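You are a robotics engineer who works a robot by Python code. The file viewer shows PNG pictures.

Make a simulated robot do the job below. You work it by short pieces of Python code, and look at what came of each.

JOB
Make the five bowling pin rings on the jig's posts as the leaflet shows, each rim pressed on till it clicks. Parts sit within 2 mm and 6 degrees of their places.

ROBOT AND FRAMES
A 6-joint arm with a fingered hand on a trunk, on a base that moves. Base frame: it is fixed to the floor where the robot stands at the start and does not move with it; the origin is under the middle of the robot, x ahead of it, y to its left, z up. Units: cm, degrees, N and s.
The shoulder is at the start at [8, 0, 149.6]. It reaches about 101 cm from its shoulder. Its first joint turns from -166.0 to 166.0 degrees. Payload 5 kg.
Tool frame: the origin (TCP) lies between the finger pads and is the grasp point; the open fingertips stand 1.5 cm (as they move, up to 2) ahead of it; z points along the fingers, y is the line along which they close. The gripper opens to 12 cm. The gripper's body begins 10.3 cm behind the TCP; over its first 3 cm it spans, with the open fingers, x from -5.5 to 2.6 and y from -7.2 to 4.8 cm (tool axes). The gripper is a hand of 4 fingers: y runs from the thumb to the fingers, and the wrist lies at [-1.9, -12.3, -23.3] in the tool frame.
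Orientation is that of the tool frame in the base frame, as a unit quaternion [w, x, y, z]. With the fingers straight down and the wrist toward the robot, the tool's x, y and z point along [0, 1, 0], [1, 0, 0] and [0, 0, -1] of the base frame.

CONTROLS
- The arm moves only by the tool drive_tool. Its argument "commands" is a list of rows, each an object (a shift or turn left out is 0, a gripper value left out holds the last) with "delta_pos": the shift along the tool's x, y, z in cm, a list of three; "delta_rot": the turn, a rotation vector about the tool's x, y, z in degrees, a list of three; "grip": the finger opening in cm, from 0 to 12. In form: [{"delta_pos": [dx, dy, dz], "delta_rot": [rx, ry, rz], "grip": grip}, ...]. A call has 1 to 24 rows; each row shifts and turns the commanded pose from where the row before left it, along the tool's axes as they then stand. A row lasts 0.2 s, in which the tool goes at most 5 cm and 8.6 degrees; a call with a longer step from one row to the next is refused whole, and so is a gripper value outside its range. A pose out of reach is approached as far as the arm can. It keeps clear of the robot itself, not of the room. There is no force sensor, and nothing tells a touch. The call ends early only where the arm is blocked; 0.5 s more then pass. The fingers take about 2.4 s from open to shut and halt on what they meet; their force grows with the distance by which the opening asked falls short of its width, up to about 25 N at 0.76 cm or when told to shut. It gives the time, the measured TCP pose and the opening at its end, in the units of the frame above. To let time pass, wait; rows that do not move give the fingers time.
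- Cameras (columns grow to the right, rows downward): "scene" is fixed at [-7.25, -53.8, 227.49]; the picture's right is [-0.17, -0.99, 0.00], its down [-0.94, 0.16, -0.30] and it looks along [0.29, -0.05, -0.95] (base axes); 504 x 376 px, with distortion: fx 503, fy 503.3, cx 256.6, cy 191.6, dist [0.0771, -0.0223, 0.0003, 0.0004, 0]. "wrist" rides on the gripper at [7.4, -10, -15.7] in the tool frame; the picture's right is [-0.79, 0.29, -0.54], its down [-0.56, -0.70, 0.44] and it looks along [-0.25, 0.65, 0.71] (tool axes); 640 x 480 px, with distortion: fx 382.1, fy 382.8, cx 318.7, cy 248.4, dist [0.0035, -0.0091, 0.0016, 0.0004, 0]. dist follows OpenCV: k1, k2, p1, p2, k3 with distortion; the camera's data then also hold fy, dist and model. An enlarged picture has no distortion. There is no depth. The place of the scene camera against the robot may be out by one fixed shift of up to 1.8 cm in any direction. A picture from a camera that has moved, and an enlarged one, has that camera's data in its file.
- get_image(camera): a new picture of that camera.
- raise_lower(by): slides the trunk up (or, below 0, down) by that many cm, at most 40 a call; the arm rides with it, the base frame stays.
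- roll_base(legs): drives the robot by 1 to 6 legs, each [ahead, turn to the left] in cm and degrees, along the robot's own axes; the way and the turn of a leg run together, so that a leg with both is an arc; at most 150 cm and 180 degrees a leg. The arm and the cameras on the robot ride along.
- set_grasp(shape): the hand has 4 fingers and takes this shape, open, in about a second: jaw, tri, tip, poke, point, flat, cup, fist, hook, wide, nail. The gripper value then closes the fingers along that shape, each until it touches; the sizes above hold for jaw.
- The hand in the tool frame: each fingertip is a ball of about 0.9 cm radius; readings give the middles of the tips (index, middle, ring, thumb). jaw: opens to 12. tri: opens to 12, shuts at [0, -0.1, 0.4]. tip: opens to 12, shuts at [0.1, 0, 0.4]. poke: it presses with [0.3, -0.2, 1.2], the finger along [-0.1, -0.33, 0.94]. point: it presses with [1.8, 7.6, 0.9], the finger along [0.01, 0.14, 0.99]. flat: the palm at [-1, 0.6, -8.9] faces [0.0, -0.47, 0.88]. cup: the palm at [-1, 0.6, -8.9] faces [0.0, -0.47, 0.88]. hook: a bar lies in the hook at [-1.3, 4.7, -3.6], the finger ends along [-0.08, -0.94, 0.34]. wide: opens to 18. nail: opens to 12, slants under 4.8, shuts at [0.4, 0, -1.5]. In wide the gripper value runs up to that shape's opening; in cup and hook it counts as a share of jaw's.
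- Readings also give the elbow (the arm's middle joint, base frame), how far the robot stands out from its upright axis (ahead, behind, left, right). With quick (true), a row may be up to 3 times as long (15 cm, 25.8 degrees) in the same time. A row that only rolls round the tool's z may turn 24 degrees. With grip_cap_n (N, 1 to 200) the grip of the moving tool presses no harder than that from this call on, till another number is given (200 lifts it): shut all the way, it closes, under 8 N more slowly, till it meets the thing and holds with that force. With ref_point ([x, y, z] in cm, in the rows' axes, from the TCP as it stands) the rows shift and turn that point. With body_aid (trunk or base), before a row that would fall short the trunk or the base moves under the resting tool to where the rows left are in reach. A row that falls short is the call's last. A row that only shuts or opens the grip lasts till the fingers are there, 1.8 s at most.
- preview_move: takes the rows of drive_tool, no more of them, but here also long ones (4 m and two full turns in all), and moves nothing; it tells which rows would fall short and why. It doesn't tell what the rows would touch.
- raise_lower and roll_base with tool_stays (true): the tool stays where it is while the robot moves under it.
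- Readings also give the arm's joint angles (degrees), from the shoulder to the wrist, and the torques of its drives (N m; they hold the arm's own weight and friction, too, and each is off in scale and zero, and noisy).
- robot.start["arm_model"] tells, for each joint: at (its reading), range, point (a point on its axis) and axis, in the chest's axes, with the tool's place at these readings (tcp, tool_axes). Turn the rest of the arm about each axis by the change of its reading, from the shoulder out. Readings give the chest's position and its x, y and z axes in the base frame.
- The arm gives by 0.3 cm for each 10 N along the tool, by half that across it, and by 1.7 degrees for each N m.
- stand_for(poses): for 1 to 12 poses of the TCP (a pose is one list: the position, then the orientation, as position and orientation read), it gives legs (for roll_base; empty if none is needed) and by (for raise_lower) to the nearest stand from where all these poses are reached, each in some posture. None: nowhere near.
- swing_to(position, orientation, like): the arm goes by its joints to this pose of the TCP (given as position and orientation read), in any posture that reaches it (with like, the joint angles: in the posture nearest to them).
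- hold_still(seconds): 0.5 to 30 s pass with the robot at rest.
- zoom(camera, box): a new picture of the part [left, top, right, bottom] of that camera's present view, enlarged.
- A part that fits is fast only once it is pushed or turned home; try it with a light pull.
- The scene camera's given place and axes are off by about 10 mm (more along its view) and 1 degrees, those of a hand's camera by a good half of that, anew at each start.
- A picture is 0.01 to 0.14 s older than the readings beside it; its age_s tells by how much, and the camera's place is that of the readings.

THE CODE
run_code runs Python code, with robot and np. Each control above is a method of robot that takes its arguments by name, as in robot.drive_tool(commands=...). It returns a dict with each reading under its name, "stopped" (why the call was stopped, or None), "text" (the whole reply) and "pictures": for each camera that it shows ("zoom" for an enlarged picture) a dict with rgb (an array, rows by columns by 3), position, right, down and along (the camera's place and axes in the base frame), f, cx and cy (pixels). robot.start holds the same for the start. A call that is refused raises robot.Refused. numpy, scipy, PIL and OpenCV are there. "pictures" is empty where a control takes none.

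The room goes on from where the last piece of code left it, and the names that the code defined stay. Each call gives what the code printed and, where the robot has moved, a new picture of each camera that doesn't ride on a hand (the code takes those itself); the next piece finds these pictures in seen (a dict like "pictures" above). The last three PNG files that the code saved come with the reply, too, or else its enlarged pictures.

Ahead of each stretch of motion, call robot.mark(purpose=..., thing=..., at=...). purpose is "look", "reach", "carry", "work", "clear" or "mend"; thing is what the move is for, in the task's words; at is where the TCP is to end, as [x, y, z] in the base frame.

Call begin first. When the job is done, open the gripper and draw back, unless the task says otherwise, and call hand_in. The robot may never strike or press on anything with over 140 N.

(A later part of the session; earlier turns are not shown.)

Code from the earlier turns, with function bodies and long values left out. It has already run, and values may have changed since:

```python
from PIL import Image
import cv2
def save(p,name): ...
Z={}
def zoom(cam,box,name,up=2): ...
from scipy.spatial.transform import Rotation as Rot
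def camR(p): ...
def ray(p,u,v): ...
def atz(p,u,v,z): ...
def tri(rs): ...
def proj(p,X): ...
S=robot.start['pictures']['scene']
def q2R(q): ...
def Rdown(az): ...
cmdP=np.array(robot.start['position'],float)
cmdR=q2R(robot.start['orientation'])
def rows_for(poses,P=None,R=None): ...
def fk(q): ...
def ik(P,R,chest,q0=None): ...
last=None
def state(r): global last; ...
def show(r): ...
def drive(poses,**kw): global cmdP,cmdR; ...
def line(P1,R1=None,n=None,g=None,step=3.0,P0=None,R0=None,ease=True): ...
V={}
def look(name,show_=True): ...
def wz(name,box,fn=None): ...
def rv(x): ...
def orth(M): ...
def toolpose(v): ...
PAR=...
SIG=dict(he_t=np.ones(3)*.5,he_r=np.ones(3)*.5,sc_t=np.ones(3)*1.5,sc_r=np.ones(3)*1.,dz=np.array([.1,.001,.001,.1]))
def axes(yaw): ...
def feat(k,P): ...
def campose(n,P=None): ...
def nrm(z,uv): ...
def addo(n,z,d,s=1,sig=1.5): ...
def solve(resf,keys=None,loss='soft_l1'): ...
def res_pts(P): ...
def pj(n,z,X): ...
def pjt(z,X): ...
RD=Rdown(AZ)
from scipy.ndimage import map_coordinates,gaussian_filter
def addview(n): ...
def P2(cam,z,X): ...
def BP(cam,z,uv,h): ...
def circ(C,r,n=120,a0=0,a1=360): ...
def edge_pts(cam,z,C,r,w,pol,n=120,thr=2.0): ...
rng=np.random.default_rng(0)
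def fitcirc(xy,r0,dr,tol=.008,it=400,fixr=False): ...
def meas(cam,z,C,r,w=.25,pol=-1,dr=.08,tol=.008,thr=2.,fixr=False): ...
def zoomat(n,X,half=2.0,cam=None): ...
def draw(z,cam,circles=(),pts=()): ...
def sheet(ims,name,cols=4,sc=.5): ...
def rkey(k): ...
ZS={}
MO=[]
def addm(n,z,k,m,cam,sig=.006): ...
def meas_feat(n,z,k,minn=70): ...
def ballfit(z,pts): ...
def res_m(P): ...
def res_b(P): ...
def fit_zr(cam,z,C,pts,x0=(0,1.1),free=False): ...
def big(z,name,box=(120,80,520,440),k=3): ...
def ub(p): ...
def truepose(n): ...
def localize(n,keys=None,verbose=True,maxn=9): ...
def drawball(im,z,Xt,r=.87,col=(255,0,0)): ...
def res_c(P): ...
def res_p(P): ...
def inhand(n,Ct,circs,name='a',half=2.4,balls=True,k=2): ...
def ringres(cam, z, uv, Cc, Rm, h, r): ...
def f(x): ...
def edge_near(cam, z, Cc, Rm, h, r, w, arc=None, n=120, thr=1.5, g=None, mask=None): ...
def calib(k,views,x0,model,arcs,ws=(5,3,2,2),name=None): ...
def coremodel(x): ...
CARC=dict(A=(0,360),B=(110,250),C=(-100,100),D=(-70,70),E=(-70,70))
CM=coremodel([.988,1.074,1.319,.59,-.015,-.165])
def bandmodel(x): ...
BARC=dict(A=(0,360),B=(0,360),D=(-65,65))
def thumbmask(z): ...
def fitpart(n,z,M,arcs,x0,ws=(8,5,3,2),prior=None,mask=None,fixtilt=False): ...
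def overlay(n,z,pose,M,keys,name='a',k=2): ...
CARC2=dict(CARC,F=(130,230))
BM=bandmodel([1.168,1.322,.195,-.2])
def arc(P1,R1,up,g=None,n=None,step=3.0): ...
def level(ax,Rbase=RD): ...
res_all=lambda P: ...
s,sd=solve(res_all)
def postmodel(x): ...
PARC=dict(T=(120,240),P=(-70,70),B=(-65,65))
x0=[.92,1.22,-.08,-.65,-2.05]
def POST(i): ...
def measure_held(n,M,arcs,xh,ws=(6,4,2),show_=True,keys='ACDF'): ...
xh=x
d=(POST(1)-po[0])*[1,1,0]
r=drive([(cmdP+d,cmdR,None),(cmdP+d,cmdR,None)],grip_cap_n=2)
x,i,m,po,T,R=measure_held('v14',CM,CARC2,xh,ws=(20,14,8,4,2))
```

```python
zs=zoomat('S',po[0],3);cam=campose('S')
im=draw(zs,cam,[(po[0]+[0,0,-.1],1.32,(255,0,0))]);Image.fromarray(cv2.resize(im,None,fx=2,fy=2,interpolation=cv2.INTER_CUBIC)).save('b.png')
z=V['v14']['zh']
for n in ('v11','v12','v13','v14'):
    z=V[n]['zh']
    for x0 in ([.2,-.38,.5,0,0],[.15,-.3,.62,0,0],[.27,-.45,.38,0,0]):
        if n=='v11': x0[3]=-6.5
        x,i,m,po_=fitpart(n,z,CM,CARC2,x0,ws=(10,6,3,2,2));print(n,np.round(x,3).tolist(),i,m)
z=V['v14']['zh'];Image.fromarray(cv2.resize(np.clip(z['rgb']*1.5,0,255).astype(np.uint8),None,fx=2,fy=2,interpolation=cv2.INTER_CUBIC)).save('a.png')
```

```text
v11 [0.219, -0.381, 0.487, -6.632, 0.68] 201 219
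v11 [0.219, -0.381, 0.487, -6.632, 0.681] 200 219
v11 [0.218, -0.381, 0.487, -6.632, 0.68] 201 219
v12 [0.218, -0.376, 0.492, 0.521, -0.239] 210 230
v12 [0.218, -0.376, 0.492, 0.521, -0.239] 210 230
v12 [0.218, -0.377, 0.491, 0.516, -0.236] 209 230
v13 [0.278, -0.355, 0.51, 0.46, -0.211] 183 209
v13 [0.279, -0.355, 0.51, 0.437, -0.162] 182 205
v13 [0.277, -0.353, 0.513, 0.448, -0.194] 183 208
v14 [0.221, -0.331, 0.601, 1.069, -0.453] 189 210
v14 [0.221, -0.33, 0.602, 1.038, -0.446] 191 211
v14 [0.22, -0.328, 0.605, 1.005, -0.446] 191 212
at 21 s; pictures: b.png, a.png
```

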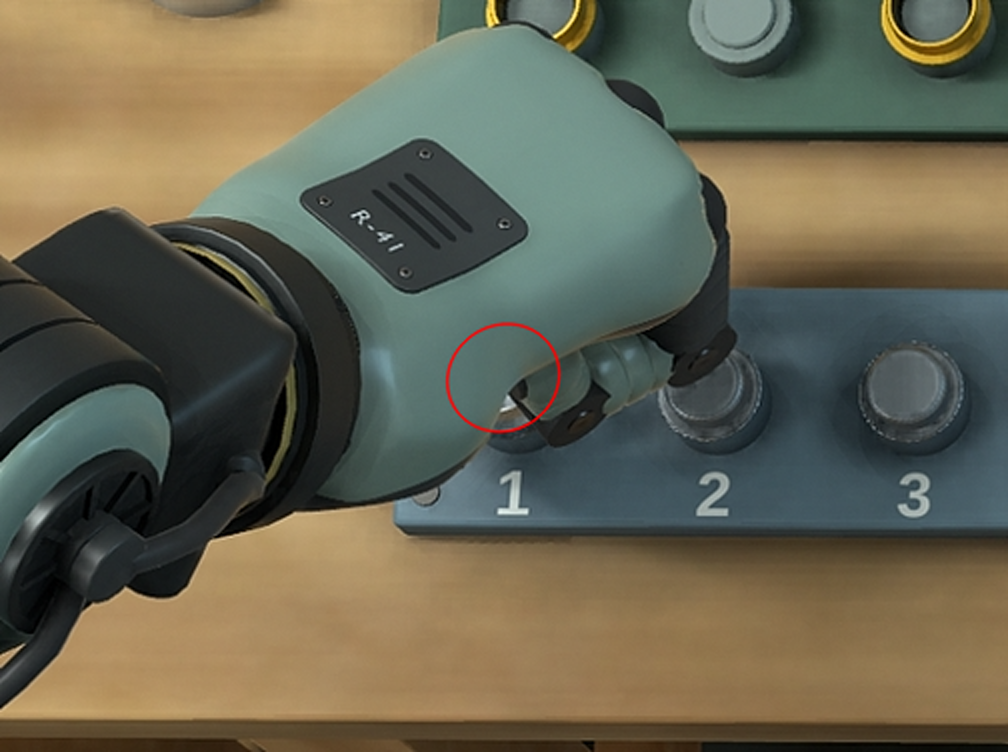

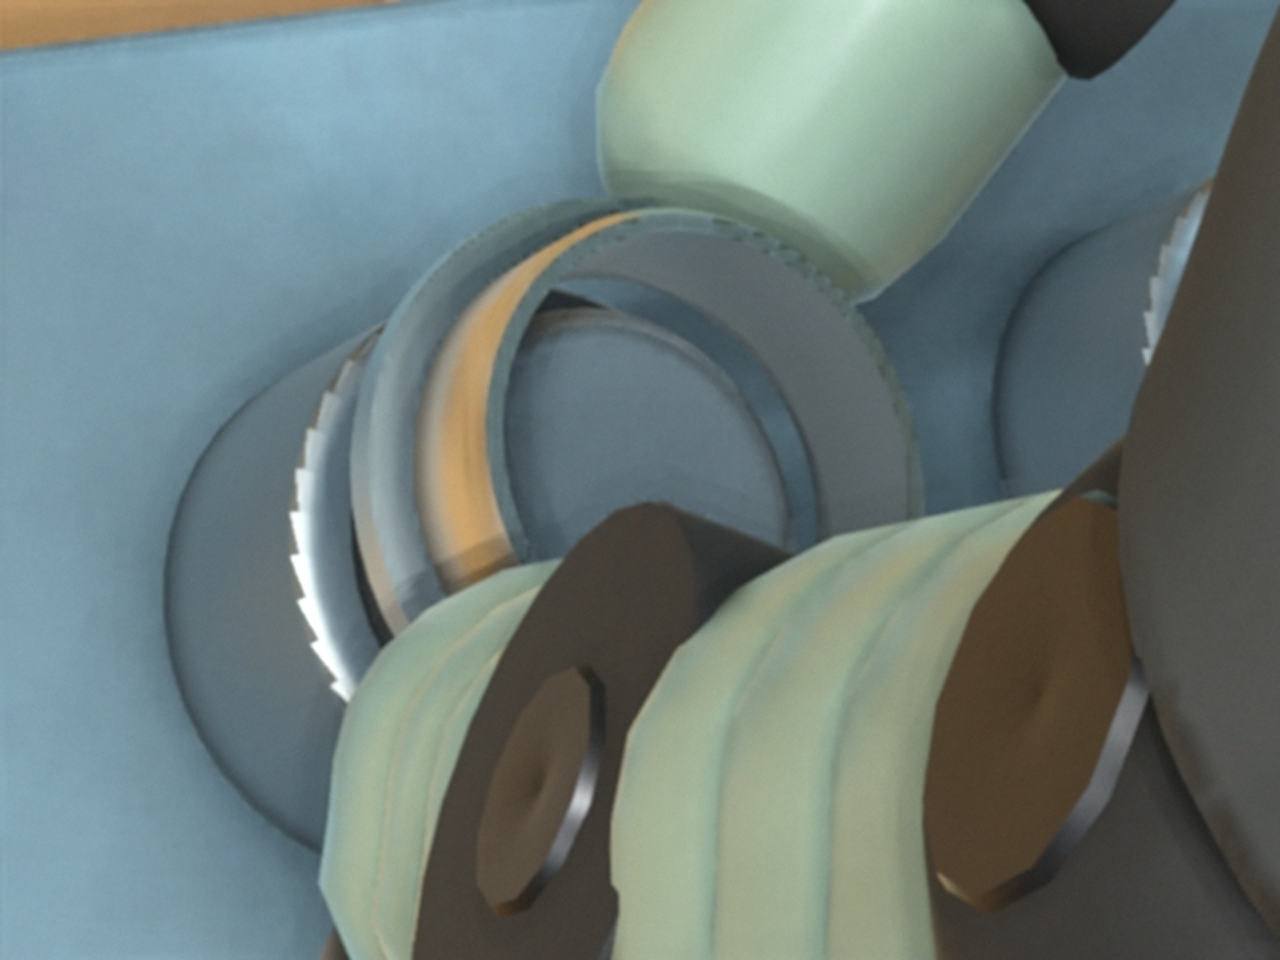

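```python
xh=x
def tl(v): return np.round(RD.T@np.array(v),3).tolist()
d=(POST(1)-po[0])*[1,1,0]*1.15
r=drive([(cmdP+d,cmdR,None),(cmdP+d+[0,0,-.15],cmdR,None)]);show(r)
x,i,m,po,T,R=measure_held('v15',CM,CARC2,xh,ws=(20,14,8,4,2));print(x,i,m,'core-post (tool axes)',tl(po[0]-POST(1)),'true-cmd',T-cmdP)
```

```text
t 22.2 pos [35.56, -25.3, 89.01] err [ 0.12 -0.15 -0.  ] roterr [0.38 0.   0.04] w 1.82 stop None
  tips [[0.13, 1.68, 0.59], [-1.09, -0.43, -6.07], [-3.29, -0.72, -7.0], [0.08, -1.83, 0.42]] tq [-0.4, 7.98, 0.57, 9.79, -0.02, 0.9, 0.08]
[ 0.28 -0.53  0.31  7.45 -5.28] 127 188 core-post (tool axes) [0.007, -0.166, -1.062] true-cmd [ 0.05 -0.12 -0.07]
at 22 s; pictures: scene, a.png
```

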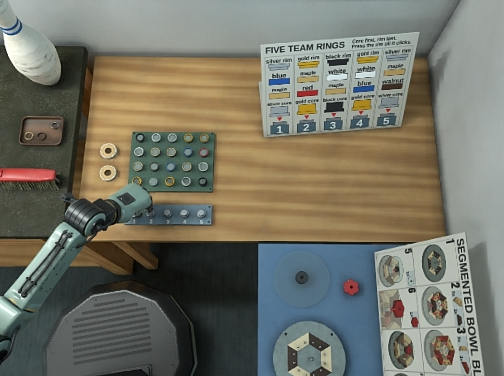

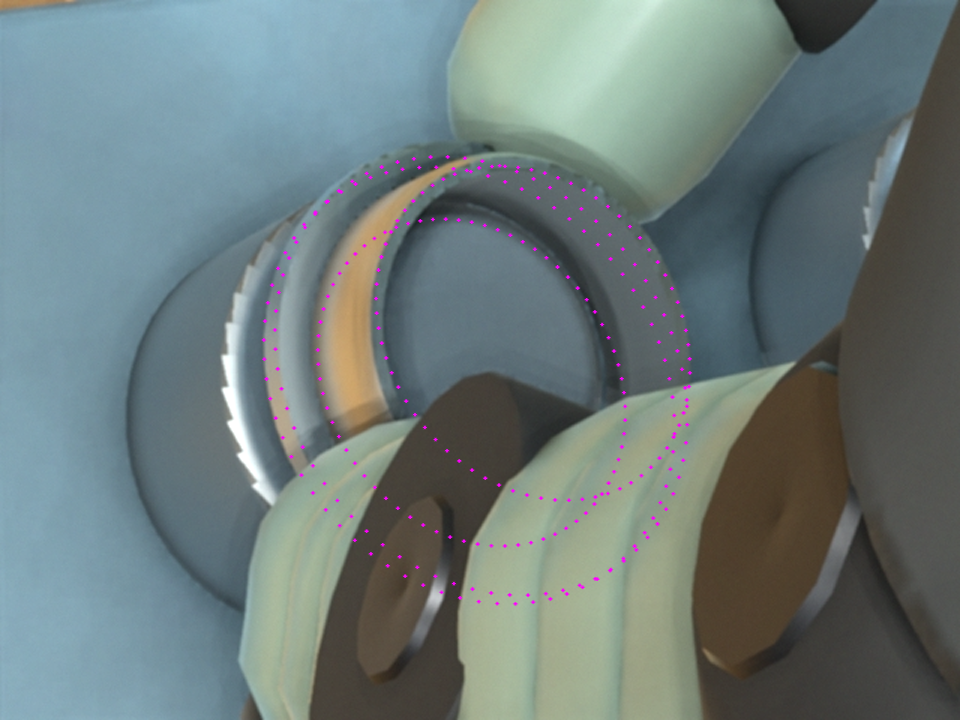

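```python
z=V['v15']['zh']
for ws in ((4,3,2),(6,4,2,2)):
    x,i,m,po=fitpart('v15',z,CM,CARC,xh,ws=ws);print(x,i,m,tl(po[0]-POST(1)))
overlay('v15',z,po,CM,'ACD')
```

```text
[ 0.21 -0.32  0.63  0.22  2.34] 161 186 [-0.065, 0.009, -0.724]
[ 0.21 -0.32  0.63  0.17  2.37] 161 185 [-0.064, 0.009, -0.726]
at 22 s; pictures: a.png
```

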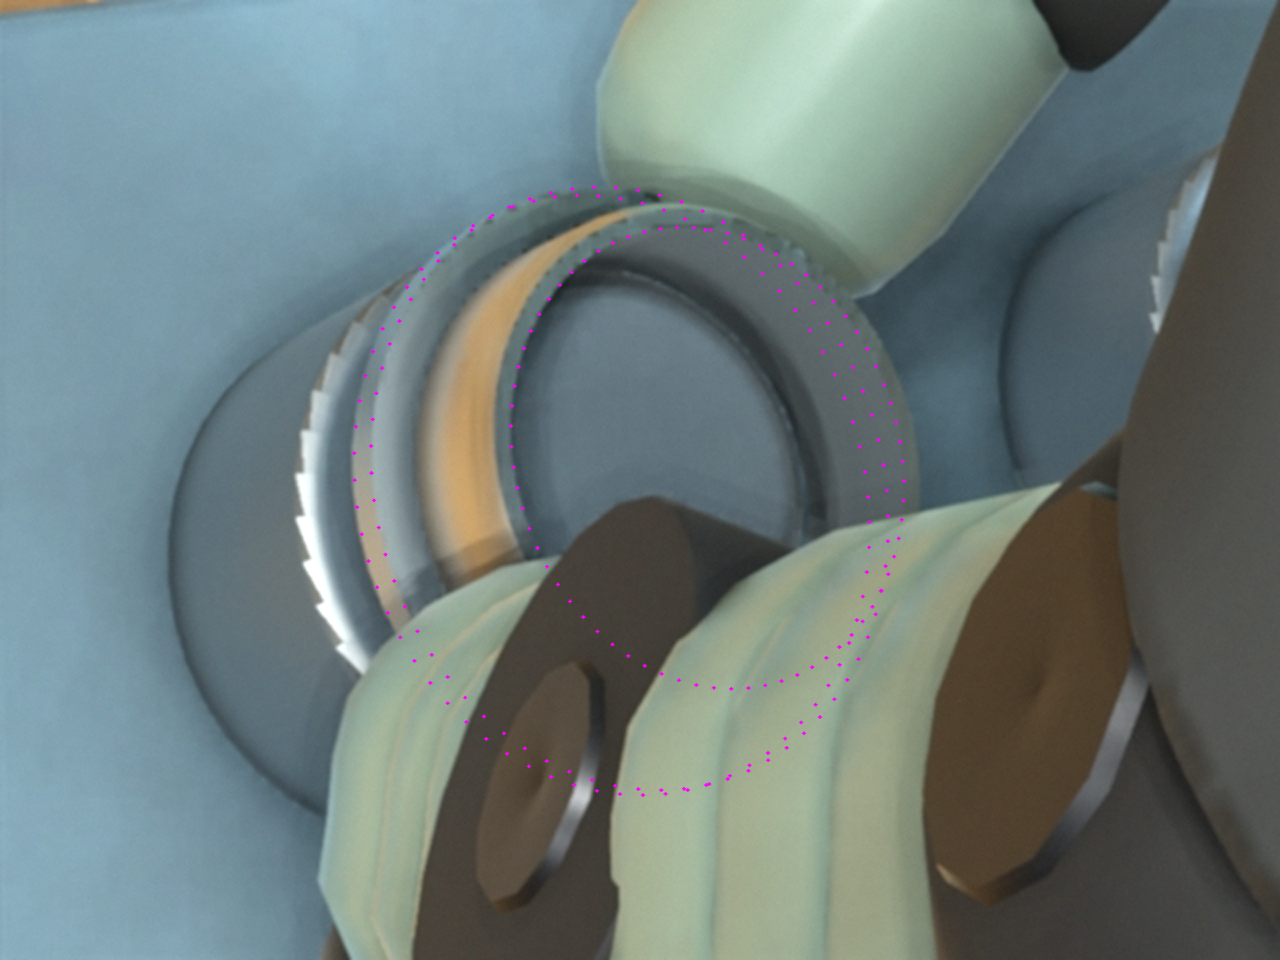

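```python
xh=x
d=(POST(1)-po[0])*[1,1,0]*1.3
r=drive([(cmdP+d+[0,0,-.05],cmdR,None),(cmdP+d+[0,0,-.25],cmdR,None),(cmdP+d+[0,0,-.48],cmdR,None)]);show(r)
x,i,m,po,T,R=measure_held('v16',CM,CARC,xh,ws=(8,5,3,2));print(x,i,m,'core-post (tool axes)',tl(po[0]-POST(1)),'true-cmd',T-cmdP)
```

```text
t 23.3 pos [35.54, -25.22, 88.48] err [ 0.04 -0.13 -0.05] roterr [0.38 0.   0.04] w 1.82 stop None
  tips [[0.13, 1.68, 0.59], [-1.09, -0.43, -6.07], [-3.29, -0.72, -7.0], [0.08, -1.83, 0.42]] tq [-0.69, 9.19, 0.61, 9.65, -0.16, 0.96, 0.04]
[ 0.23 -0.36  0.57  1.09 -0.02] 191 208 core-post (tool axes) [0.015, -0.052, -0.302] true-cmd [ 0.02 -0.12 -0.07]
at 23 s; pictures: scene, a.png
```

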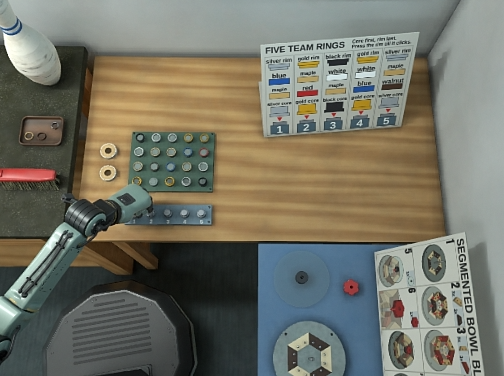

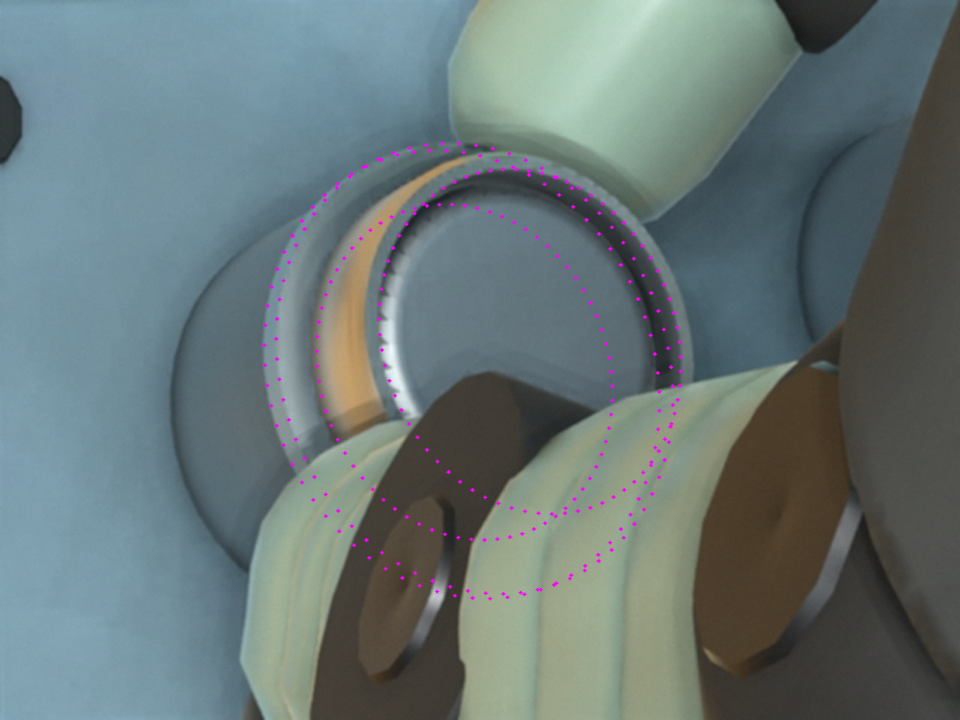

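```python
r=drive([(cmdP+[0,0,-.08],cmdR,None)])
k=(2,0);C=feat(k,PAR)
robot.mark(purpose='clear',thing='silver core',at=[float(v) for v in cmdP+[0,0,1.5]])
r=drive([(cmdP,cmdR,3.7)]);show(r)
look('v17',False);T,R=localize('v17')
z=zoomat('v17',POST(1)+[0,0,.3],2.2)
x,i,m,po=fitpart('v17',z,CM,CARC,np.r_[R.T@(POST(1)+[0,0,.2]-T),0,0]);print(x,i,m,tl(po[0]-POST(1)))
overlay('v17',z,po,CM,'ACD',k=1.5)
PIN=np.array([0.1,-0.12,0.44])
robot.mark(purpose='reach',thing='maple band',at=[float(v) for v in C-RD@PIN])
P1=C+[0,0,1.3]-RD@PIN-np.array([.1,-.1,0])
r=drive(arc(P1,RD,91.0));show(r)
look('v18',False);T,R=localize('v18');print('peg in tool',R.T@(C-T))
```

```text
t 25.0 pos [35.54, -25.22, 88.48] err [ 0.04 -0.13  0.03] roterr [0.38 0.   0.04] w 3.53 stop None
  tips [[0.04, 2.65, 0.53], [-1.1, -0.39, -5.65], [-3.31, -0.81, -6.58], [-0.04, -2.75, 0.39]] tq [0.14, 8.0, 0.44, 8.85, -0.1, 0.92, -0.03]
v17 11 feats rms 0.32 true-cmd [ 0.03 -0.13  0.01] rot vs RD [ 6.95 -0.34 -0.04] true-read [-0.01  0.01 -0.01]
[ 0.2  -0.34  0.66  0.37  0.45] 251 281 [-0.008, -0.032, -0.209]
t 26.8 pos [49.45, -27.22, 89.03] err [ 0.11 -0.06 -0.15] roterr [0.07 0.15 0.01] w 3.55 stop None
  tips [[0.04, 2.65, 0.53], [-1.1, -0.39, -5.65], [-3.31, -0.81, -6.58], [-0.04, -2.75, 0.39]] tq [-0.07, 13.54, 0.8, 10.6, -0.29, 1.18, 0.06]
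v18 8 feats rms 0.71 true-cmd [ 0.11 -0.1  -0.11] rot vs RD [-0.04  0.22  0.09] true-read [ 0.   -0.04  0.04]
peg in tool [ 0.08 -0.13  1.63]
at 27 s; pictures: scene, a.png
```

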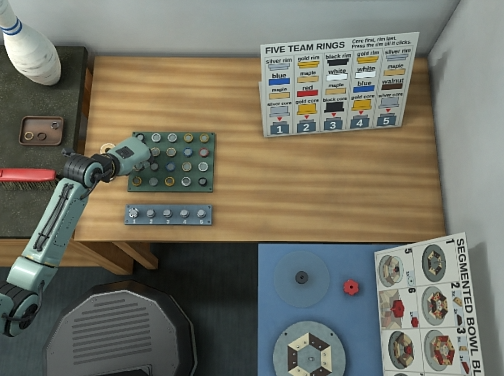

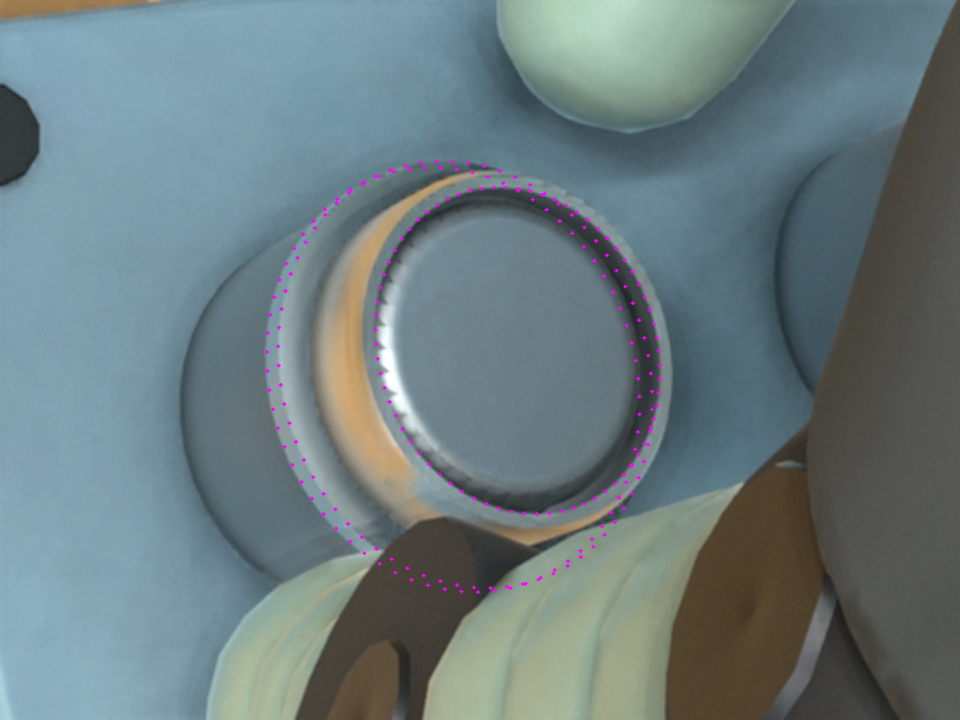

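```python
PIN=np.array([0.1,-0.12,0.36])
d=C-RD@PIN-T
r=drive(line(cmdP+d,n=2));show(r)
look('v19',False);T,R=localize('v19');print('peg in tool',R.T@(C-T))
d=C-RD@PIN-T;print(d)
P1=cmdP+d*(np.abs(d)>.05)
r=drive([(P1,RD,3.0),(P1,RD,2.1)],grip_cap_n=4);show(r)
x,i,m,po,T,R=measure_held('v20',BM,BARC,np.r_[R.T@(C-T-(P1-V['v19']['cP'])),0,0],ws=(10,6,3,2),keys='ABD');print(x,i,m,'band-peg',tl(po[0]-C),'true-cmd',T-cmdP)
```

```text
t 27.5 pos [49.56, -27.22, 87.92] err [ 0.24 -0.06  0.01] roterr [0.07 0.15 0.01] w 3.55 stop None
  tips [[0.04, 2.65, 0.53], [-1.1, -0.39, -5.65], [-3.31, -0.81, -6.58], [-0.04, -2.75, 0.39]] tq [-0.14, 13.48, 0.86, 10.63, -0.45, 1.07, 0.09]
v19 7 feats rms 0.49 true-cmd [ 0.16 -0.11 -0.02] rot vs RD [-0.04  0.26  0.04] true-read [-0.07 -0.05 -0.03]
peg in tool [ 0.07 -0.16  0.45]
[-0.05  0.01 -0.09]
t 29.3 pos [49.36, -27.1, 87.69] err [ 0.04  0.06 -0.14] roterr [0.07 0.15 0.01] w 2.41 stop None
  tips [[0.1, 1.99, 0.47], [-1.1, -0.4, -6.24], [-3.32, -0.81, -7.08], [-0.01, -2.15, 0.31]] tq [0.02, 14.21, 0.61, 9.38, -0.37, 0.96, 0.15]
[ 0.26 -0.41 -0.04  7.42  0.43] 124 180 band-peg [0.107, -0.348, -0.378] true-cmd [ 0.03 -0.09 -0.04]
at 29 s; pictures: scene, a.png
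```

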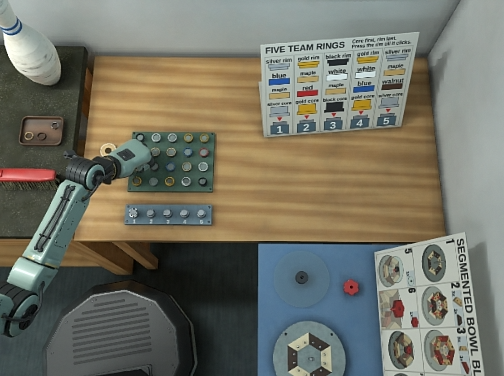

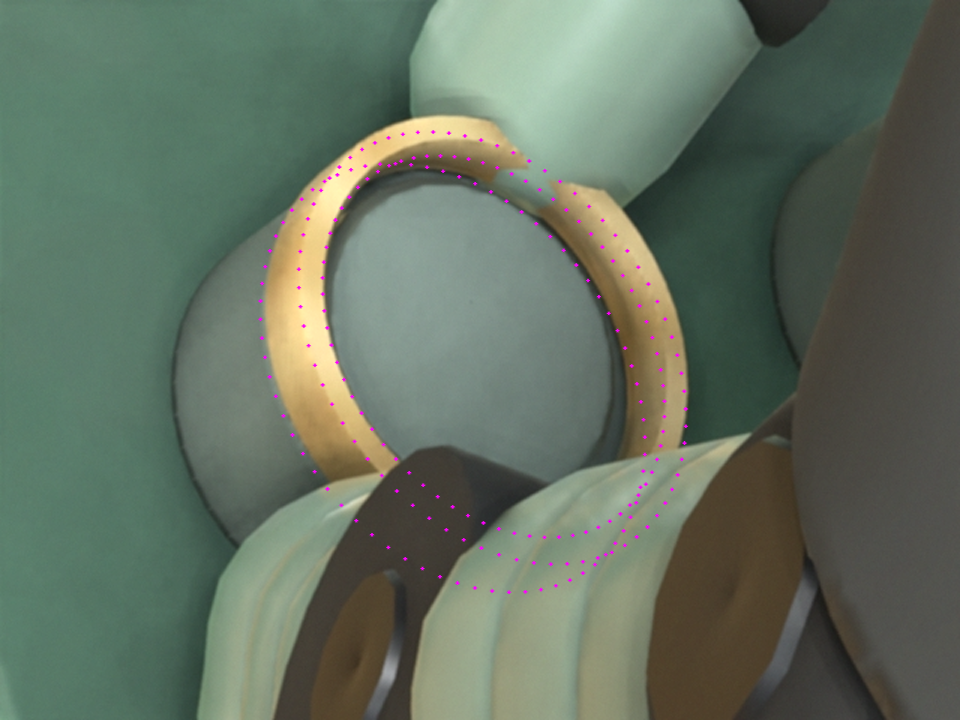

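```python
def fit_multi(n,z,M,arcs,x0,spread=.12,N=10,tilt=3):
    # coarse image shift search on gradient strength, then local fits
    cam=campose(n);T,R=truepose(n);g=gaussian_filter(z['rgb'].astype(float),(1,1,0))
    gx=np.gradient(g,axis=1);gy=np.gradient(g,axis=0);x0=np.array(x0,float)
    def score(x):
        Cc,Rm=T+R@x[:3],rv(R@[x[3],x[4],0]);dc=Rm.T@(cam[0]-Cc);a0=np.degrees(np.arctan2(dc[1],dc[0]));sc=0
        for k,a in arcs.items():
            m=max(6,int(60*(a[1]-a[0])/360))
            pc=P2(cam,z,Cc+circ([0,0,M[k][0]],M[k][1],m,a0+a[0],a0+a[1])@Rm.T);pt=P2(cam,z,Cc+circ([0,0,M[k][0]],M[k][1],m,a0+a[0]+.5,a0+a[1]+.5)@Rm.T)-pc
            pt/=np.linalg.norm(pt,axis=1)[:,None];iu=np.clip(np.round(pc[:,0]).astype(int),0,g.shape[1]-1);iv=np.clip(np.round(pc[:,1]).astype(int),0,g.shape[0]-1)
            e=np.linalg.norm(gx[iv,iu]*pt[:,1:2]-gy[iv,iu]*pt[:,0:1],axis=1)-np.linalg.norm(gx[iv,iu]*pt[:,0:1]+gy[iv,iu]*pt[:,1:2],axis=1)
            sc+=np.sqrt(np.clip(e,0,12)).sum()
        return sc
    cand=[x0]+[x0+rng.normal(size=5)*[spread,spread,spread,tilt,tilt] for _ in range(1500)]
    sc=np.array([score(c) for c in cand]);top=[cand[i] for i in np.argsort(-sc)[:12]]
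    top2=[]
    for c in top:
        b,sb=c,score(c)
        for it in range(150):
            c2=b+rng.normal(size=5)*np.array([.02,.02,.02,1,1])*(1 if it<80 else .4);s2=score(c2)
            if s2>sb: b,sb=c2,s2
        top2.append((sb,b))
    top2.sort(key=lambda t:-t[0])
    res=[fitpart(n,z,M,arcs,c,ws=(3,2,2)) for c in [x0]+[t[1] for t in top2[:3]]]
    return max(res,key=lambda r:r[1])
def measure_held(n,M,arcs,xh,keys='ABD',name='a',spread=.12,tilt=3):
    look(n,False);T,R=localize(n,verbose=False)
    z=zoomat(n,T+R@xh[:3],1.75);V[n]['zh']=z
    x,i,m,po=fit_multi(n,z,M,arcs,xh,spread,tilt=tilt)
    V[n]['ov']=overlay(n,z,po,M,keys,name=name,k=1.5)
    return x,i,m,po,T,R
import time;t0=time.time()
x,i,m,po=fit_multi('v20',V['v20']['zh'],BM,BARC,np.r_[R.T@(C-T),0,0]);print(x,i,m,tl(po[0]-C),time.time()-t0)
robot.mark(purpose='carry',thing='maple band',at=[float(v) for v in POST(1)+[0,0,.8]])
r=drive(line(cmdP+[0,0,1.0],n=3));show(r)
BARC2=dict(BARC,F=(125,235))
x,i,m,po,T,R=measure_held('v21',BM,BARC2,x);print(x,i,m,'band-peg',tl(po[0]-C),'true-cmd',T-cmdP)
```

```text
[ 0.13 -0.07  0.31  1.69 -0.36] 188 203 [-0.02, -0.007, -0.034] 8.190934419631958
t 30.2 pos [49.53, -27.23, 88.74] err [ 0.21 -0.07 -0.09] roterr [0.07 0.15 0.01] w 2.4 stop None
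  tips [[0.1, 1.99, 0.47], [-1.11, -0.42, -6.51], [-3.29, -0.64, -7.37], [-0.01, -2.15, 0.31]] tq [-0.22, 15.17, 0.79, 9.7, -0.29, 1.16, -0.07]
[ 0.14 -0.12  0.28  1.53 -0.19] 192 212 band-peg [0.039, 0.023, -1.075] true-cmd [ 0.13 -0.12 -0.03]
at 30 s; pictures: scene, a.png
```

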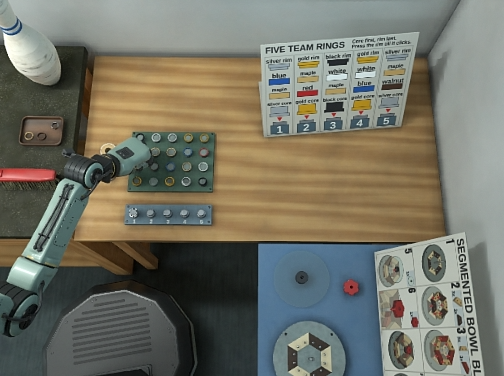

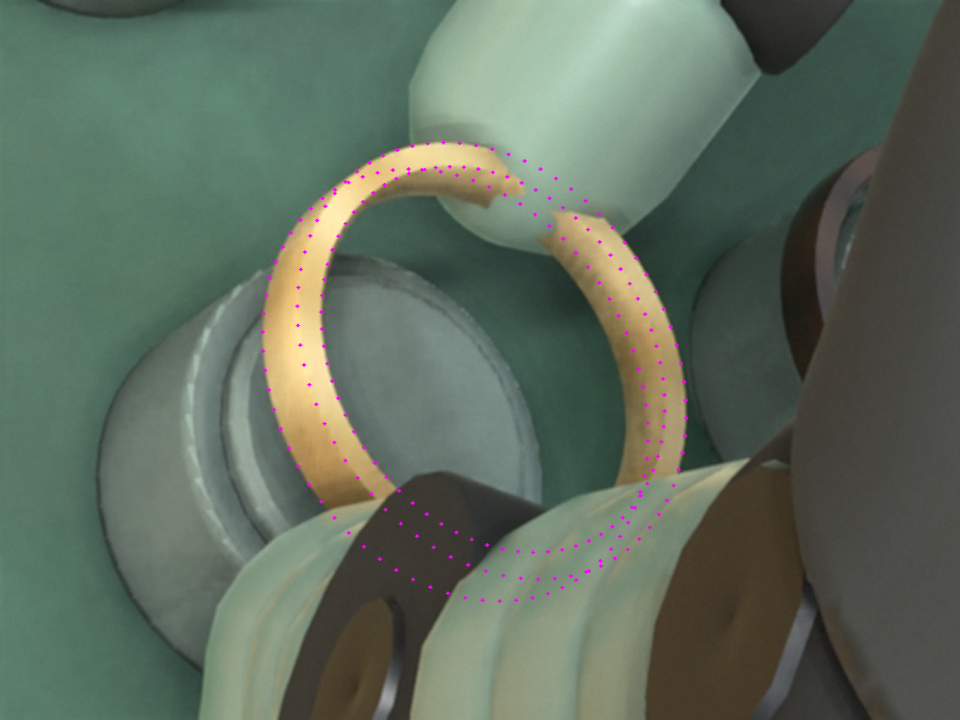

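```python
xh=x;R1=level(R.T@po[1][:,2])
tgt=POST(1)+RD@np.array([-.008,-.032,0])
P1=tgt+[0,0,.79+.2+.3]-R1@xh[:3]-np.array([0.0,-.13,-.07])
r=drive(arc(P1,R1,91.2));show(r)
x,i,m,po,T,R=measure_held('v22',BM,BARC,np.r_[xh[:3],0,0],spread=.04,tilt=1.5);print(x,i,m,'band-core',tl(po[0]-tgt),'true-cmd',T-cmdP)
```

```text
t 31.9 pos [37.11, -25.38, 90.38] err [ 1.73 -0.56  1.1 ] roterr [0.21 0.24 0.02] w 2.4 stop None
  tips [[0.1, 1.99, 0.47], [-1.11, -0.42, -6.51], [-3.29, -0.64, -7.37], [-0.01, -2.15, 0.31]] tq [-0.76, 7.25, 0.36, 9.65, -0.24, 1.07, 0.0]
[ 0.11 -0.08  0.34  0.05  0.17] 181 199 band-core [0.954, 1.365, -2.531] true-cmd [ 1.6  -0.51  1.24]
at 32 s; pictures: scene, a.png
```

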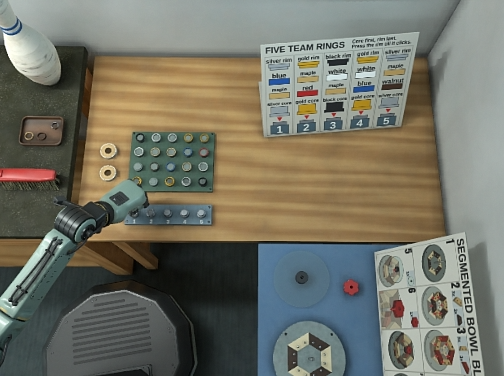

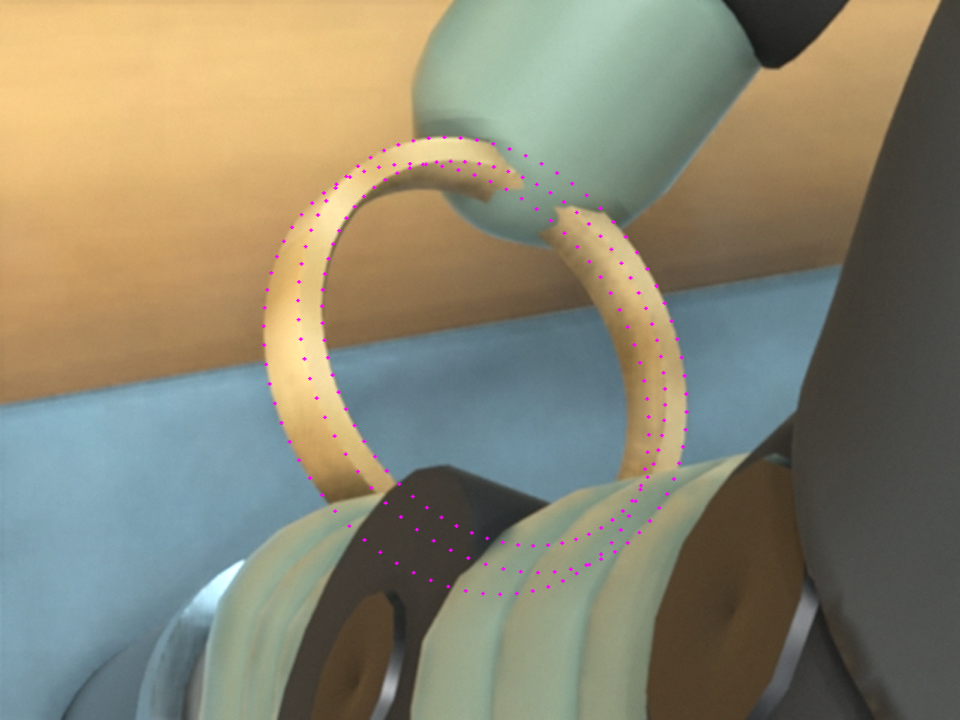

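```python
print(last['text'])
T,R=truepose('v22')
for dz in (0,-.9,-1.3):
  for az in (-50,-45,-40,-35,-60,-65):
    Rr=Rdown(az)@RD.T@R1
    rr=robot.preview_move(commands=rows_for([(P1+[0,0,dz],Rr,None)],P=np.array(last['position']),R=q2R(last['orientation'])));print(dz,az,rr['text'].split('\n')[0][:220])
```

```text
time_s: 31.9
position: [37.11, -25.38, 90.38]
orientation: [0.01, 0.94, 0.342, 0.01]
width: 2.4
shape: tip
fingertips: [[0.1, 1.99, 0.47], [-1.11, -0.42, -6.51], [-3.29, -0.64, -7.37], [-0.01, -2.15, 0.31]]
joint angles: [41.6, -17.9, 0.0, 114.3, -5.4, -58.2, 9.9]
joint torques: [-0.76, 7.25, 0.36, 9.65, -0.24, 1.07, 0.0]
elbow: [1.79, 5.86, 114.1]
out of reach, approached as far as the arm can: row 6 (row 6: the arm would meet the robot's body; short by 1.2 cm and 0.0 degrees)
joints allow a turn about the tool's z of: [0.0, -120.0]
trunk travel left (down, up): [-81.5, 2.5]
robot x, y, heading: [-0.0, -0.07, -0.0]
stands out: [41.8, 29.6, 33.8, 33.8]
chest position: [0.0, -0.06, 153.41]
chest axes: [[1.0, 0.0, -0.0005], [0.0, 1.0, 0.0004], [0.0005, -0.0004, 1.0]]
0 -50 would fall short: row 1 (row 1: the arm would meet the robot's body; short by 2.1 cm and 0.0 degrees; the last pose is in reach with the trunk moved by -15.0 cm; with body_aid the robot looks for a place from which the r
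0 -45 would fall short: row 1 (row 1: the arm would meet the robot's body; short by 2.1 cm and 5.0 degrees; the last pose is in reach with the trunk moved by -10.0 cm; with body_aid the robot looks for a place from which the r
0 -40 would fall short: row 1 (row 1: the arm would meet the robot's body; short by 2.1 cm and 10.0 degrees; the last pose is in reach with the trunk moved by -10.0 cm; with body_aid the robot looks for a place from which the 
0 -35 would fall short: row 1 (row 1: the arm would meet the robot's body; short by 2.1 cm and 16.0 degrees; another posture of the arm reaches the last pose; with body_aid the robot looks for a place from which the rows are i
0 -60 would fall short: row 1 (row 1: the arm would meet the robot's body; short by 2.1 cm and 10.0 degrees; the last pose is in reach with the trunk moved by -15.0 cm; with body_aid the robot looks for a place from which the 
0 -65 would fall short: row 1 (row 1: the arm would meet the robot's body; short by 2.1 cm and 14.0 degrees; the last pose is in reach with the trunk moved by -15.0 cm; with body_aid the robot looks for a place from which the 
-0.9 -50 would fall short: row 1 (row 1: the arm would meet the robot's body; short by 2.7 cm and 0.0 degrees; the last pose is in reach with the trunk moved by -15.0 cm; with body_aid the robot looks for a place from which the r
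-0.9 -45 would fall short: row 1 (row 1: the arm would meet the robot's body; short by 2.7 cm and 5.0 degrees; the last pose is in reach with the trunk moved by -15.0 cm; with body_aid the robot looks for a place from which the r
-0.9 -40 would fall short: row 1 (row 1: the arm would meet the robot's body; short by 2.7 cm and 10.0 degrees; the last pose is in reach with the trunk moved by -10.0 cm; with body_aid the robot looks for a place from which the 
-0.9 -35 would fall short: row 1 (row 1: the arm would meet the robot's body; short by 2.7 cm and 16.0 degrees; another posture of the arm reaches the last pose; with body_aid the robot looks for a place from which the rows are i
-0.9 -60 would fall short: row 1 (row 1: the arm would meet the robot's body; short by 2.7 cm and 10.0 degrees; the last pose is in reach with the trunk moved by -15.0 cm; with body_aid the robot looks for a place from which the 
-0.9 -65 would fall short: row 1 (row 1: the arm would meet the robot's body; short by 2.7 cm and 14.0 degrees; the last pose is in reach with the trunk moved by -15.0 cm; with body_aid the robot looks for a place from which the 
-1.3 -50 would fall short: row 1 (row 1: the arm would meet the robot's body; short by 3.0 cm and 0.0 degrees; the last pose is in reach with the trunk moved by -15.0 cm; with body_aid the robot looks for a place from which the r
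-1.3 -45 would fall short: row 1 (row 1: the arm would meet the robot's body; short by 3.0 cm and 5.0 degrees; the last pose is in reach with the trunk moved by -15.0 cm; with body_aid the robot looks for a place from which the r
-1.3 -40 would fall short: row 1 (row 1: the arm would meet the robot's body; short by 3.0 cm and 10.0 degrees; the last pose is in reach with the trunk moved by -10.0 cm; with body_aid the robot looks for a place from which the 
-1.3 -35 would fall short: row 1 (row 1: the arm would meet the robot's body; short by 3.0 cm and 16.0 degrees; another posture of the arm reaches the last pose; with body_aid the robot looks for a place from which the rows are i
-1.3 -60 would fall short: row 1 (row 1: the arm would meet the robot's body; short by 3.0 cm and 10.0 degrees; the last pose is in reach with the trunk moved by -15.0 cm; with body_aid the robot looks for a place from which the 
-1.3 -65 would fall short: row 1 (row 1: the arm would meet the robot's body; short by 3.0 cm and 14.0 degrees; the last pose is in reach with the trunk moved by -15.0 cm; with body_aid the robot looks for a place from which the
at 32 s; pictures: scene
```

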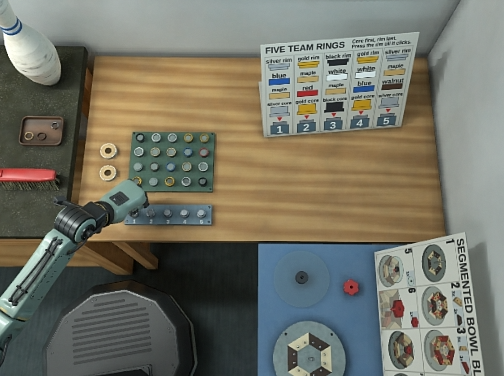

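```python
qd=list(np.roll(Rot.from_matrix(RD).as_quat(),1))
pts=[POST(1)+[0,0,0],POST(1)+[-1.2,1.0,0],POST(1)+[-1.2,1.0,4],POST(5),POST(5)+[-1,0,0],feat((0,0),PAR),feat((0,4),PAR),feat((0,4),PAR)+[1,-1,4],POST(3)+[-1,1,0]]
print(robot.stand_for(poses=[[float(v) for v in list(p)+qd] for p in pts])['text'])
for ch in ([0,0,153.4],[0,0,138.4],[0,0,133.4],[-5,0,153.4]):
    print(ch)
    for p in (POST(1),POST(5),feat((0,0),PAR),feat((0,4),PAR)):
        q,c,e=ik(p+[0,0,.5],RD,np.array(ch),[40,0,0,100,-5,-60,10]);print('  ',q,round(c,3),e)
print(atz(S,70,238,90),atz(S,76,241,85.5),atz(S,0,238,90))
```

```text
legs: []
by: -20.0
[0, 0, 153.4]
   [ 42.63 -19.     0.   111.78  -5.34 -56.14   8.87] 0.0 [  0.94   6.5  113.65]
   [ 67.26   0.7   -0.    93.6   11.99 -59.13 -20.16] 0.0 [  9.68  -4.03 112.75]
   [ 26.44  11.44  -0.    79.98 -16.51 -57.88  28.15] 0.0 [ 18.62  -5.27 114.28]
   [ 46.03  25.95  -0.    58.29  -3.26 -47.36   5.37] 0.0 [ 22.78 -15.32 118.5 ]
[0, 0, 138.4]
   [ 42.63 -15.23  -0.   134.66  -4.47 -82.69   6.47] 0.0 [ 2.87  4.72 98.11]
   [ 67.26   4.49  -0.   114.91  10.33 -83.77 -15.07] 0.0 [10.72 -6.49 98.13]
   [ 26.44  14.11   0.   101.81 -14.08 -81.55  21.31] 0.0 [20.24 -6.08 99.87]
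   [ 46.03  26.11  -0.    83.37  -2.51 -72.56   3.92] 0.0 [ 22.85 -15.39 103.56]
[0, 0, 133.4]
   [ 42.63 -11.16  -0.   140.85  -4.44 -92.91   5.67] 0.0 [ 4.99  2.77 92.72]
   [ 67.26   7.81  -0.   120.12  10.28 -92.16 -13.55] 0.0 [11.61 -8.63 93.6 ]
   [ 26.44  16.89  -0.   106.87 -13.93 -89.15  19.41] 0.0 [21.9  -6.9  95.58]
   [ 46.03  28.2    0.    88.62  -2.43 -79.9    3.6 ] 0.0 [ 23.72 -16.29  99.36]
[-5, 0, 153.4]
   [ 35.79 -13.51   0.   107.53 -10.01 -58.27  16.73] 0.0 [ -1.67   3.37 112.92]
   [ 60.76   3.83   0.    89.97   7.64 -57.52 -12.76] 0.0 [  6.21  -5.74 113.05]
   [ 23.91  18.51  -0.    69.94 -18.67 -55.81  32.1 ] 0.0 [ 18.16  -6.72 116.04]
   [ 42.49  33.52  -0.    45.32  -6.72 -42.29  10.98] 0.0 [ 21.95 -17.36 121.61]
[30.64 -8.15 90.  ] [30.72 -8.25 85.5 ] [33.93 10.33 90.  ]
at 32 s; pictures: scene
```

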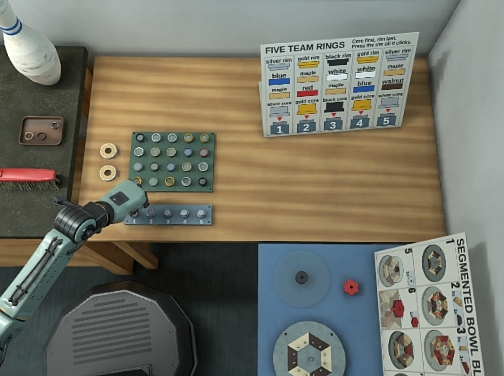

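```python
robot.mark(purpose='carry',thing='maple band',at=[float(v) for v in POST(1)+[0,0,.8]])
r=state(robot.raise_lower(by=-16,tool_stays=True));print(r['text'])
x,i,m,po,T,R=measure_held('v23',BM,BARC,x,spread=.04,tilt=1.5);print(x,i,m,'band-core',tl(po[0]-tgt),T,np.degrees(Rot.from_matrix(RD.T@R).as_rotvec()))
cmdP=T.copy();cmdR=R.copy()
xh=x;R1=level(R.T@po[1][:,2]);print(np.degrees(Rot.from_matrix(RD.T@R1).as_rotvec()))
P1=tgt+[0,0,.79+.2+.3]-R1@xh[:3]
for dz in (0,-1.2): print(robot.preview_move(commands=rows_for([(P1+[0,0,dz],R1,None)]))['text'].split('\n')[0])
print(robot.preview_move(commands=rows_for([(P1+[-1,1,-1.2],R1,None)]))['text'].split('\n')[0])
```

```text
time_s: 34.8
position: [36.96, -25.27, 90.66]
orientation: [0.01, 0.94, 0.342, 0.01]
width: 2.27
shape: tip
fingertips: [[0.09, 1.87, 0.56], [-1.11, -0.42, -6.51], [-3.29, -0.64, -7.37], [0.1, -2.16, 0.29]]
joint angles: [41.6, -11.9, 0.0, 137.3, -4.7, -87.3, 7.3]
joint torques: [0.19, 9.07, 0.56, 8.75, -0.06, 1.27, 0.03]
elbow: [4.63, 3.02, 97.03]
trunk travel left (down, up): [-65.5, 18.5]
robot x, y, heading: [-0.0, -0.07, -0.0]
stands out: [41.7, 29.6, 33.8, 33.8]
chest position: [0.13, -0.05, 137.58]
chest axes: [[1.0, 0.0, 0.0], [0.0, 1.0, 0.0], [0.0, 0.0, 1.0]]
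[ 0.16 -0.09  0.4  -1.57  0.37] 166 184 band-core [1.0, 1.262, -2.614] [ 36.92 -25.26  90.65] [-1.43  0.77  0.01]
[ 0.14  0.4  -0.  ]
every row is in reach
every row is in reach
every row is in reach
at 35 s; pictures: scene, a.png
```

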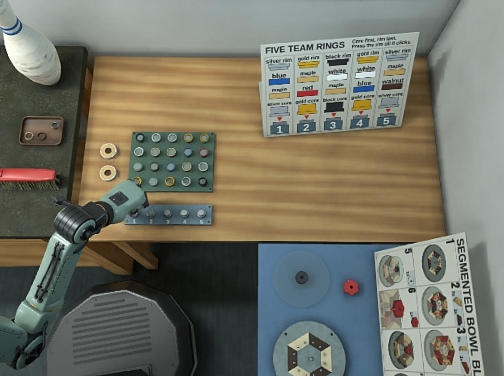

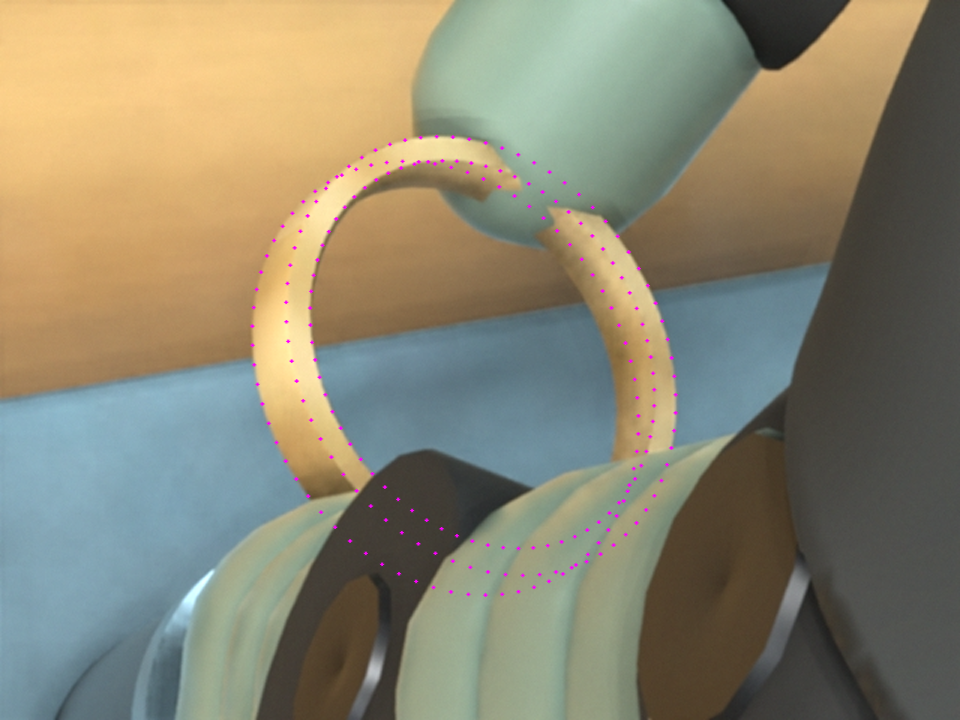

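```python
P1=tgt+[0,0,.79+.2+.2]-R1@xh[:3]
r=drive([(np.r_[cmdP[:2]*.35+P1[:2]*.65,cmdP[2]-.1],R1,None),(P1+[0,0,.7],R1,None),(P1+[0,0,.15],R1,None),(P1,R1,None)]);show(r)
x,i,m,po,T,R=measure_held('v24',BM,BARC,np.r_[xh[:3],0,0],spread=.04,tilt=1.5);print(x,i,m,'band-core',tl(po[0]-tgt),'true-cmd',T-cmdP)
```

```text
t 35.8 pos [35.44, -25.02, 89.13] err [ 0.09 -0.08 -0.1 ] roterr [-0.03 -0.36  0.01] w 2.22 stop None
  tips [[0.23, 1.91, 0.5], [-1.11, -0.42, -6.51], [-3.31, -0.56, -7.43], [0.02, -2.04, 0.43]] tq [-0.47, 7.74, 0.53, 8.69, -0.21, 1.18, 0.03]
[ 0.15 -0.1   0.35  0.34  0.03] 175 188 band-core [-0.023, 0.049, -1.142] true-cmd [ 0.03 -0.06 -0.1 ]
at 36 s; pictures: scene, a.png
```

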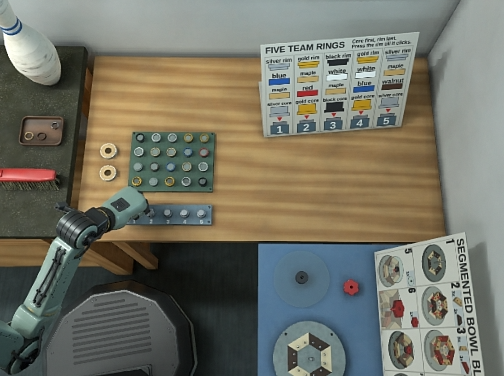

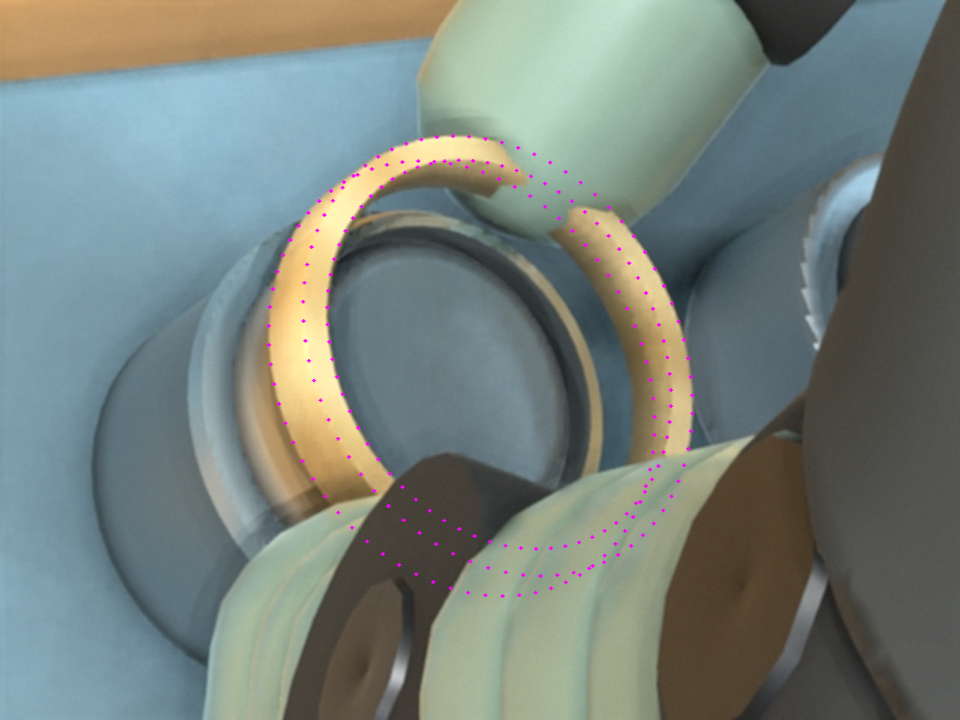

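```python
xh=x
d=(tgt-po[0])*[1,1,0]
r=drive([(cmdP+d+[0,0,-.1],cmdR,None),(cmdP+d+[0,0,-.35],cmdR,None),(cmdP+d+[0,0,-.66],cmdR,None)]);show(r)
x,i,m,po,T,R=measure_held('v25',BM,BARC,xh,spread=.05,tilt=2);print(x,i,m,'band-core',tl(po[0]-tgt),'true-cmd',T-cmdP)
```

```text
t 36.8 pos [35.41, -24.93, 88.53] err [ 0.08 -0.04 -0.04] roterr [-0.03 -0.36  0.01] w 2.23 stop None
  tips [[0.23, 1.91, 0.5], [-1.11, -0.42, -6.51], [-3.31, -0.56, -7.43], [0.02, -2.04, 0.43]] tq [-0.14, 7.48, 0.72, 9.55, -0.04, 1.25, 0.03]
[ 0.15 -0.11  0.34  0.39 -0.03] 180 203 band-core [0.013, 0.025, -0.497] true-cmd [ 0.06 -0.08 -0.09]
at 37 s; pictures: scene, a.png
```

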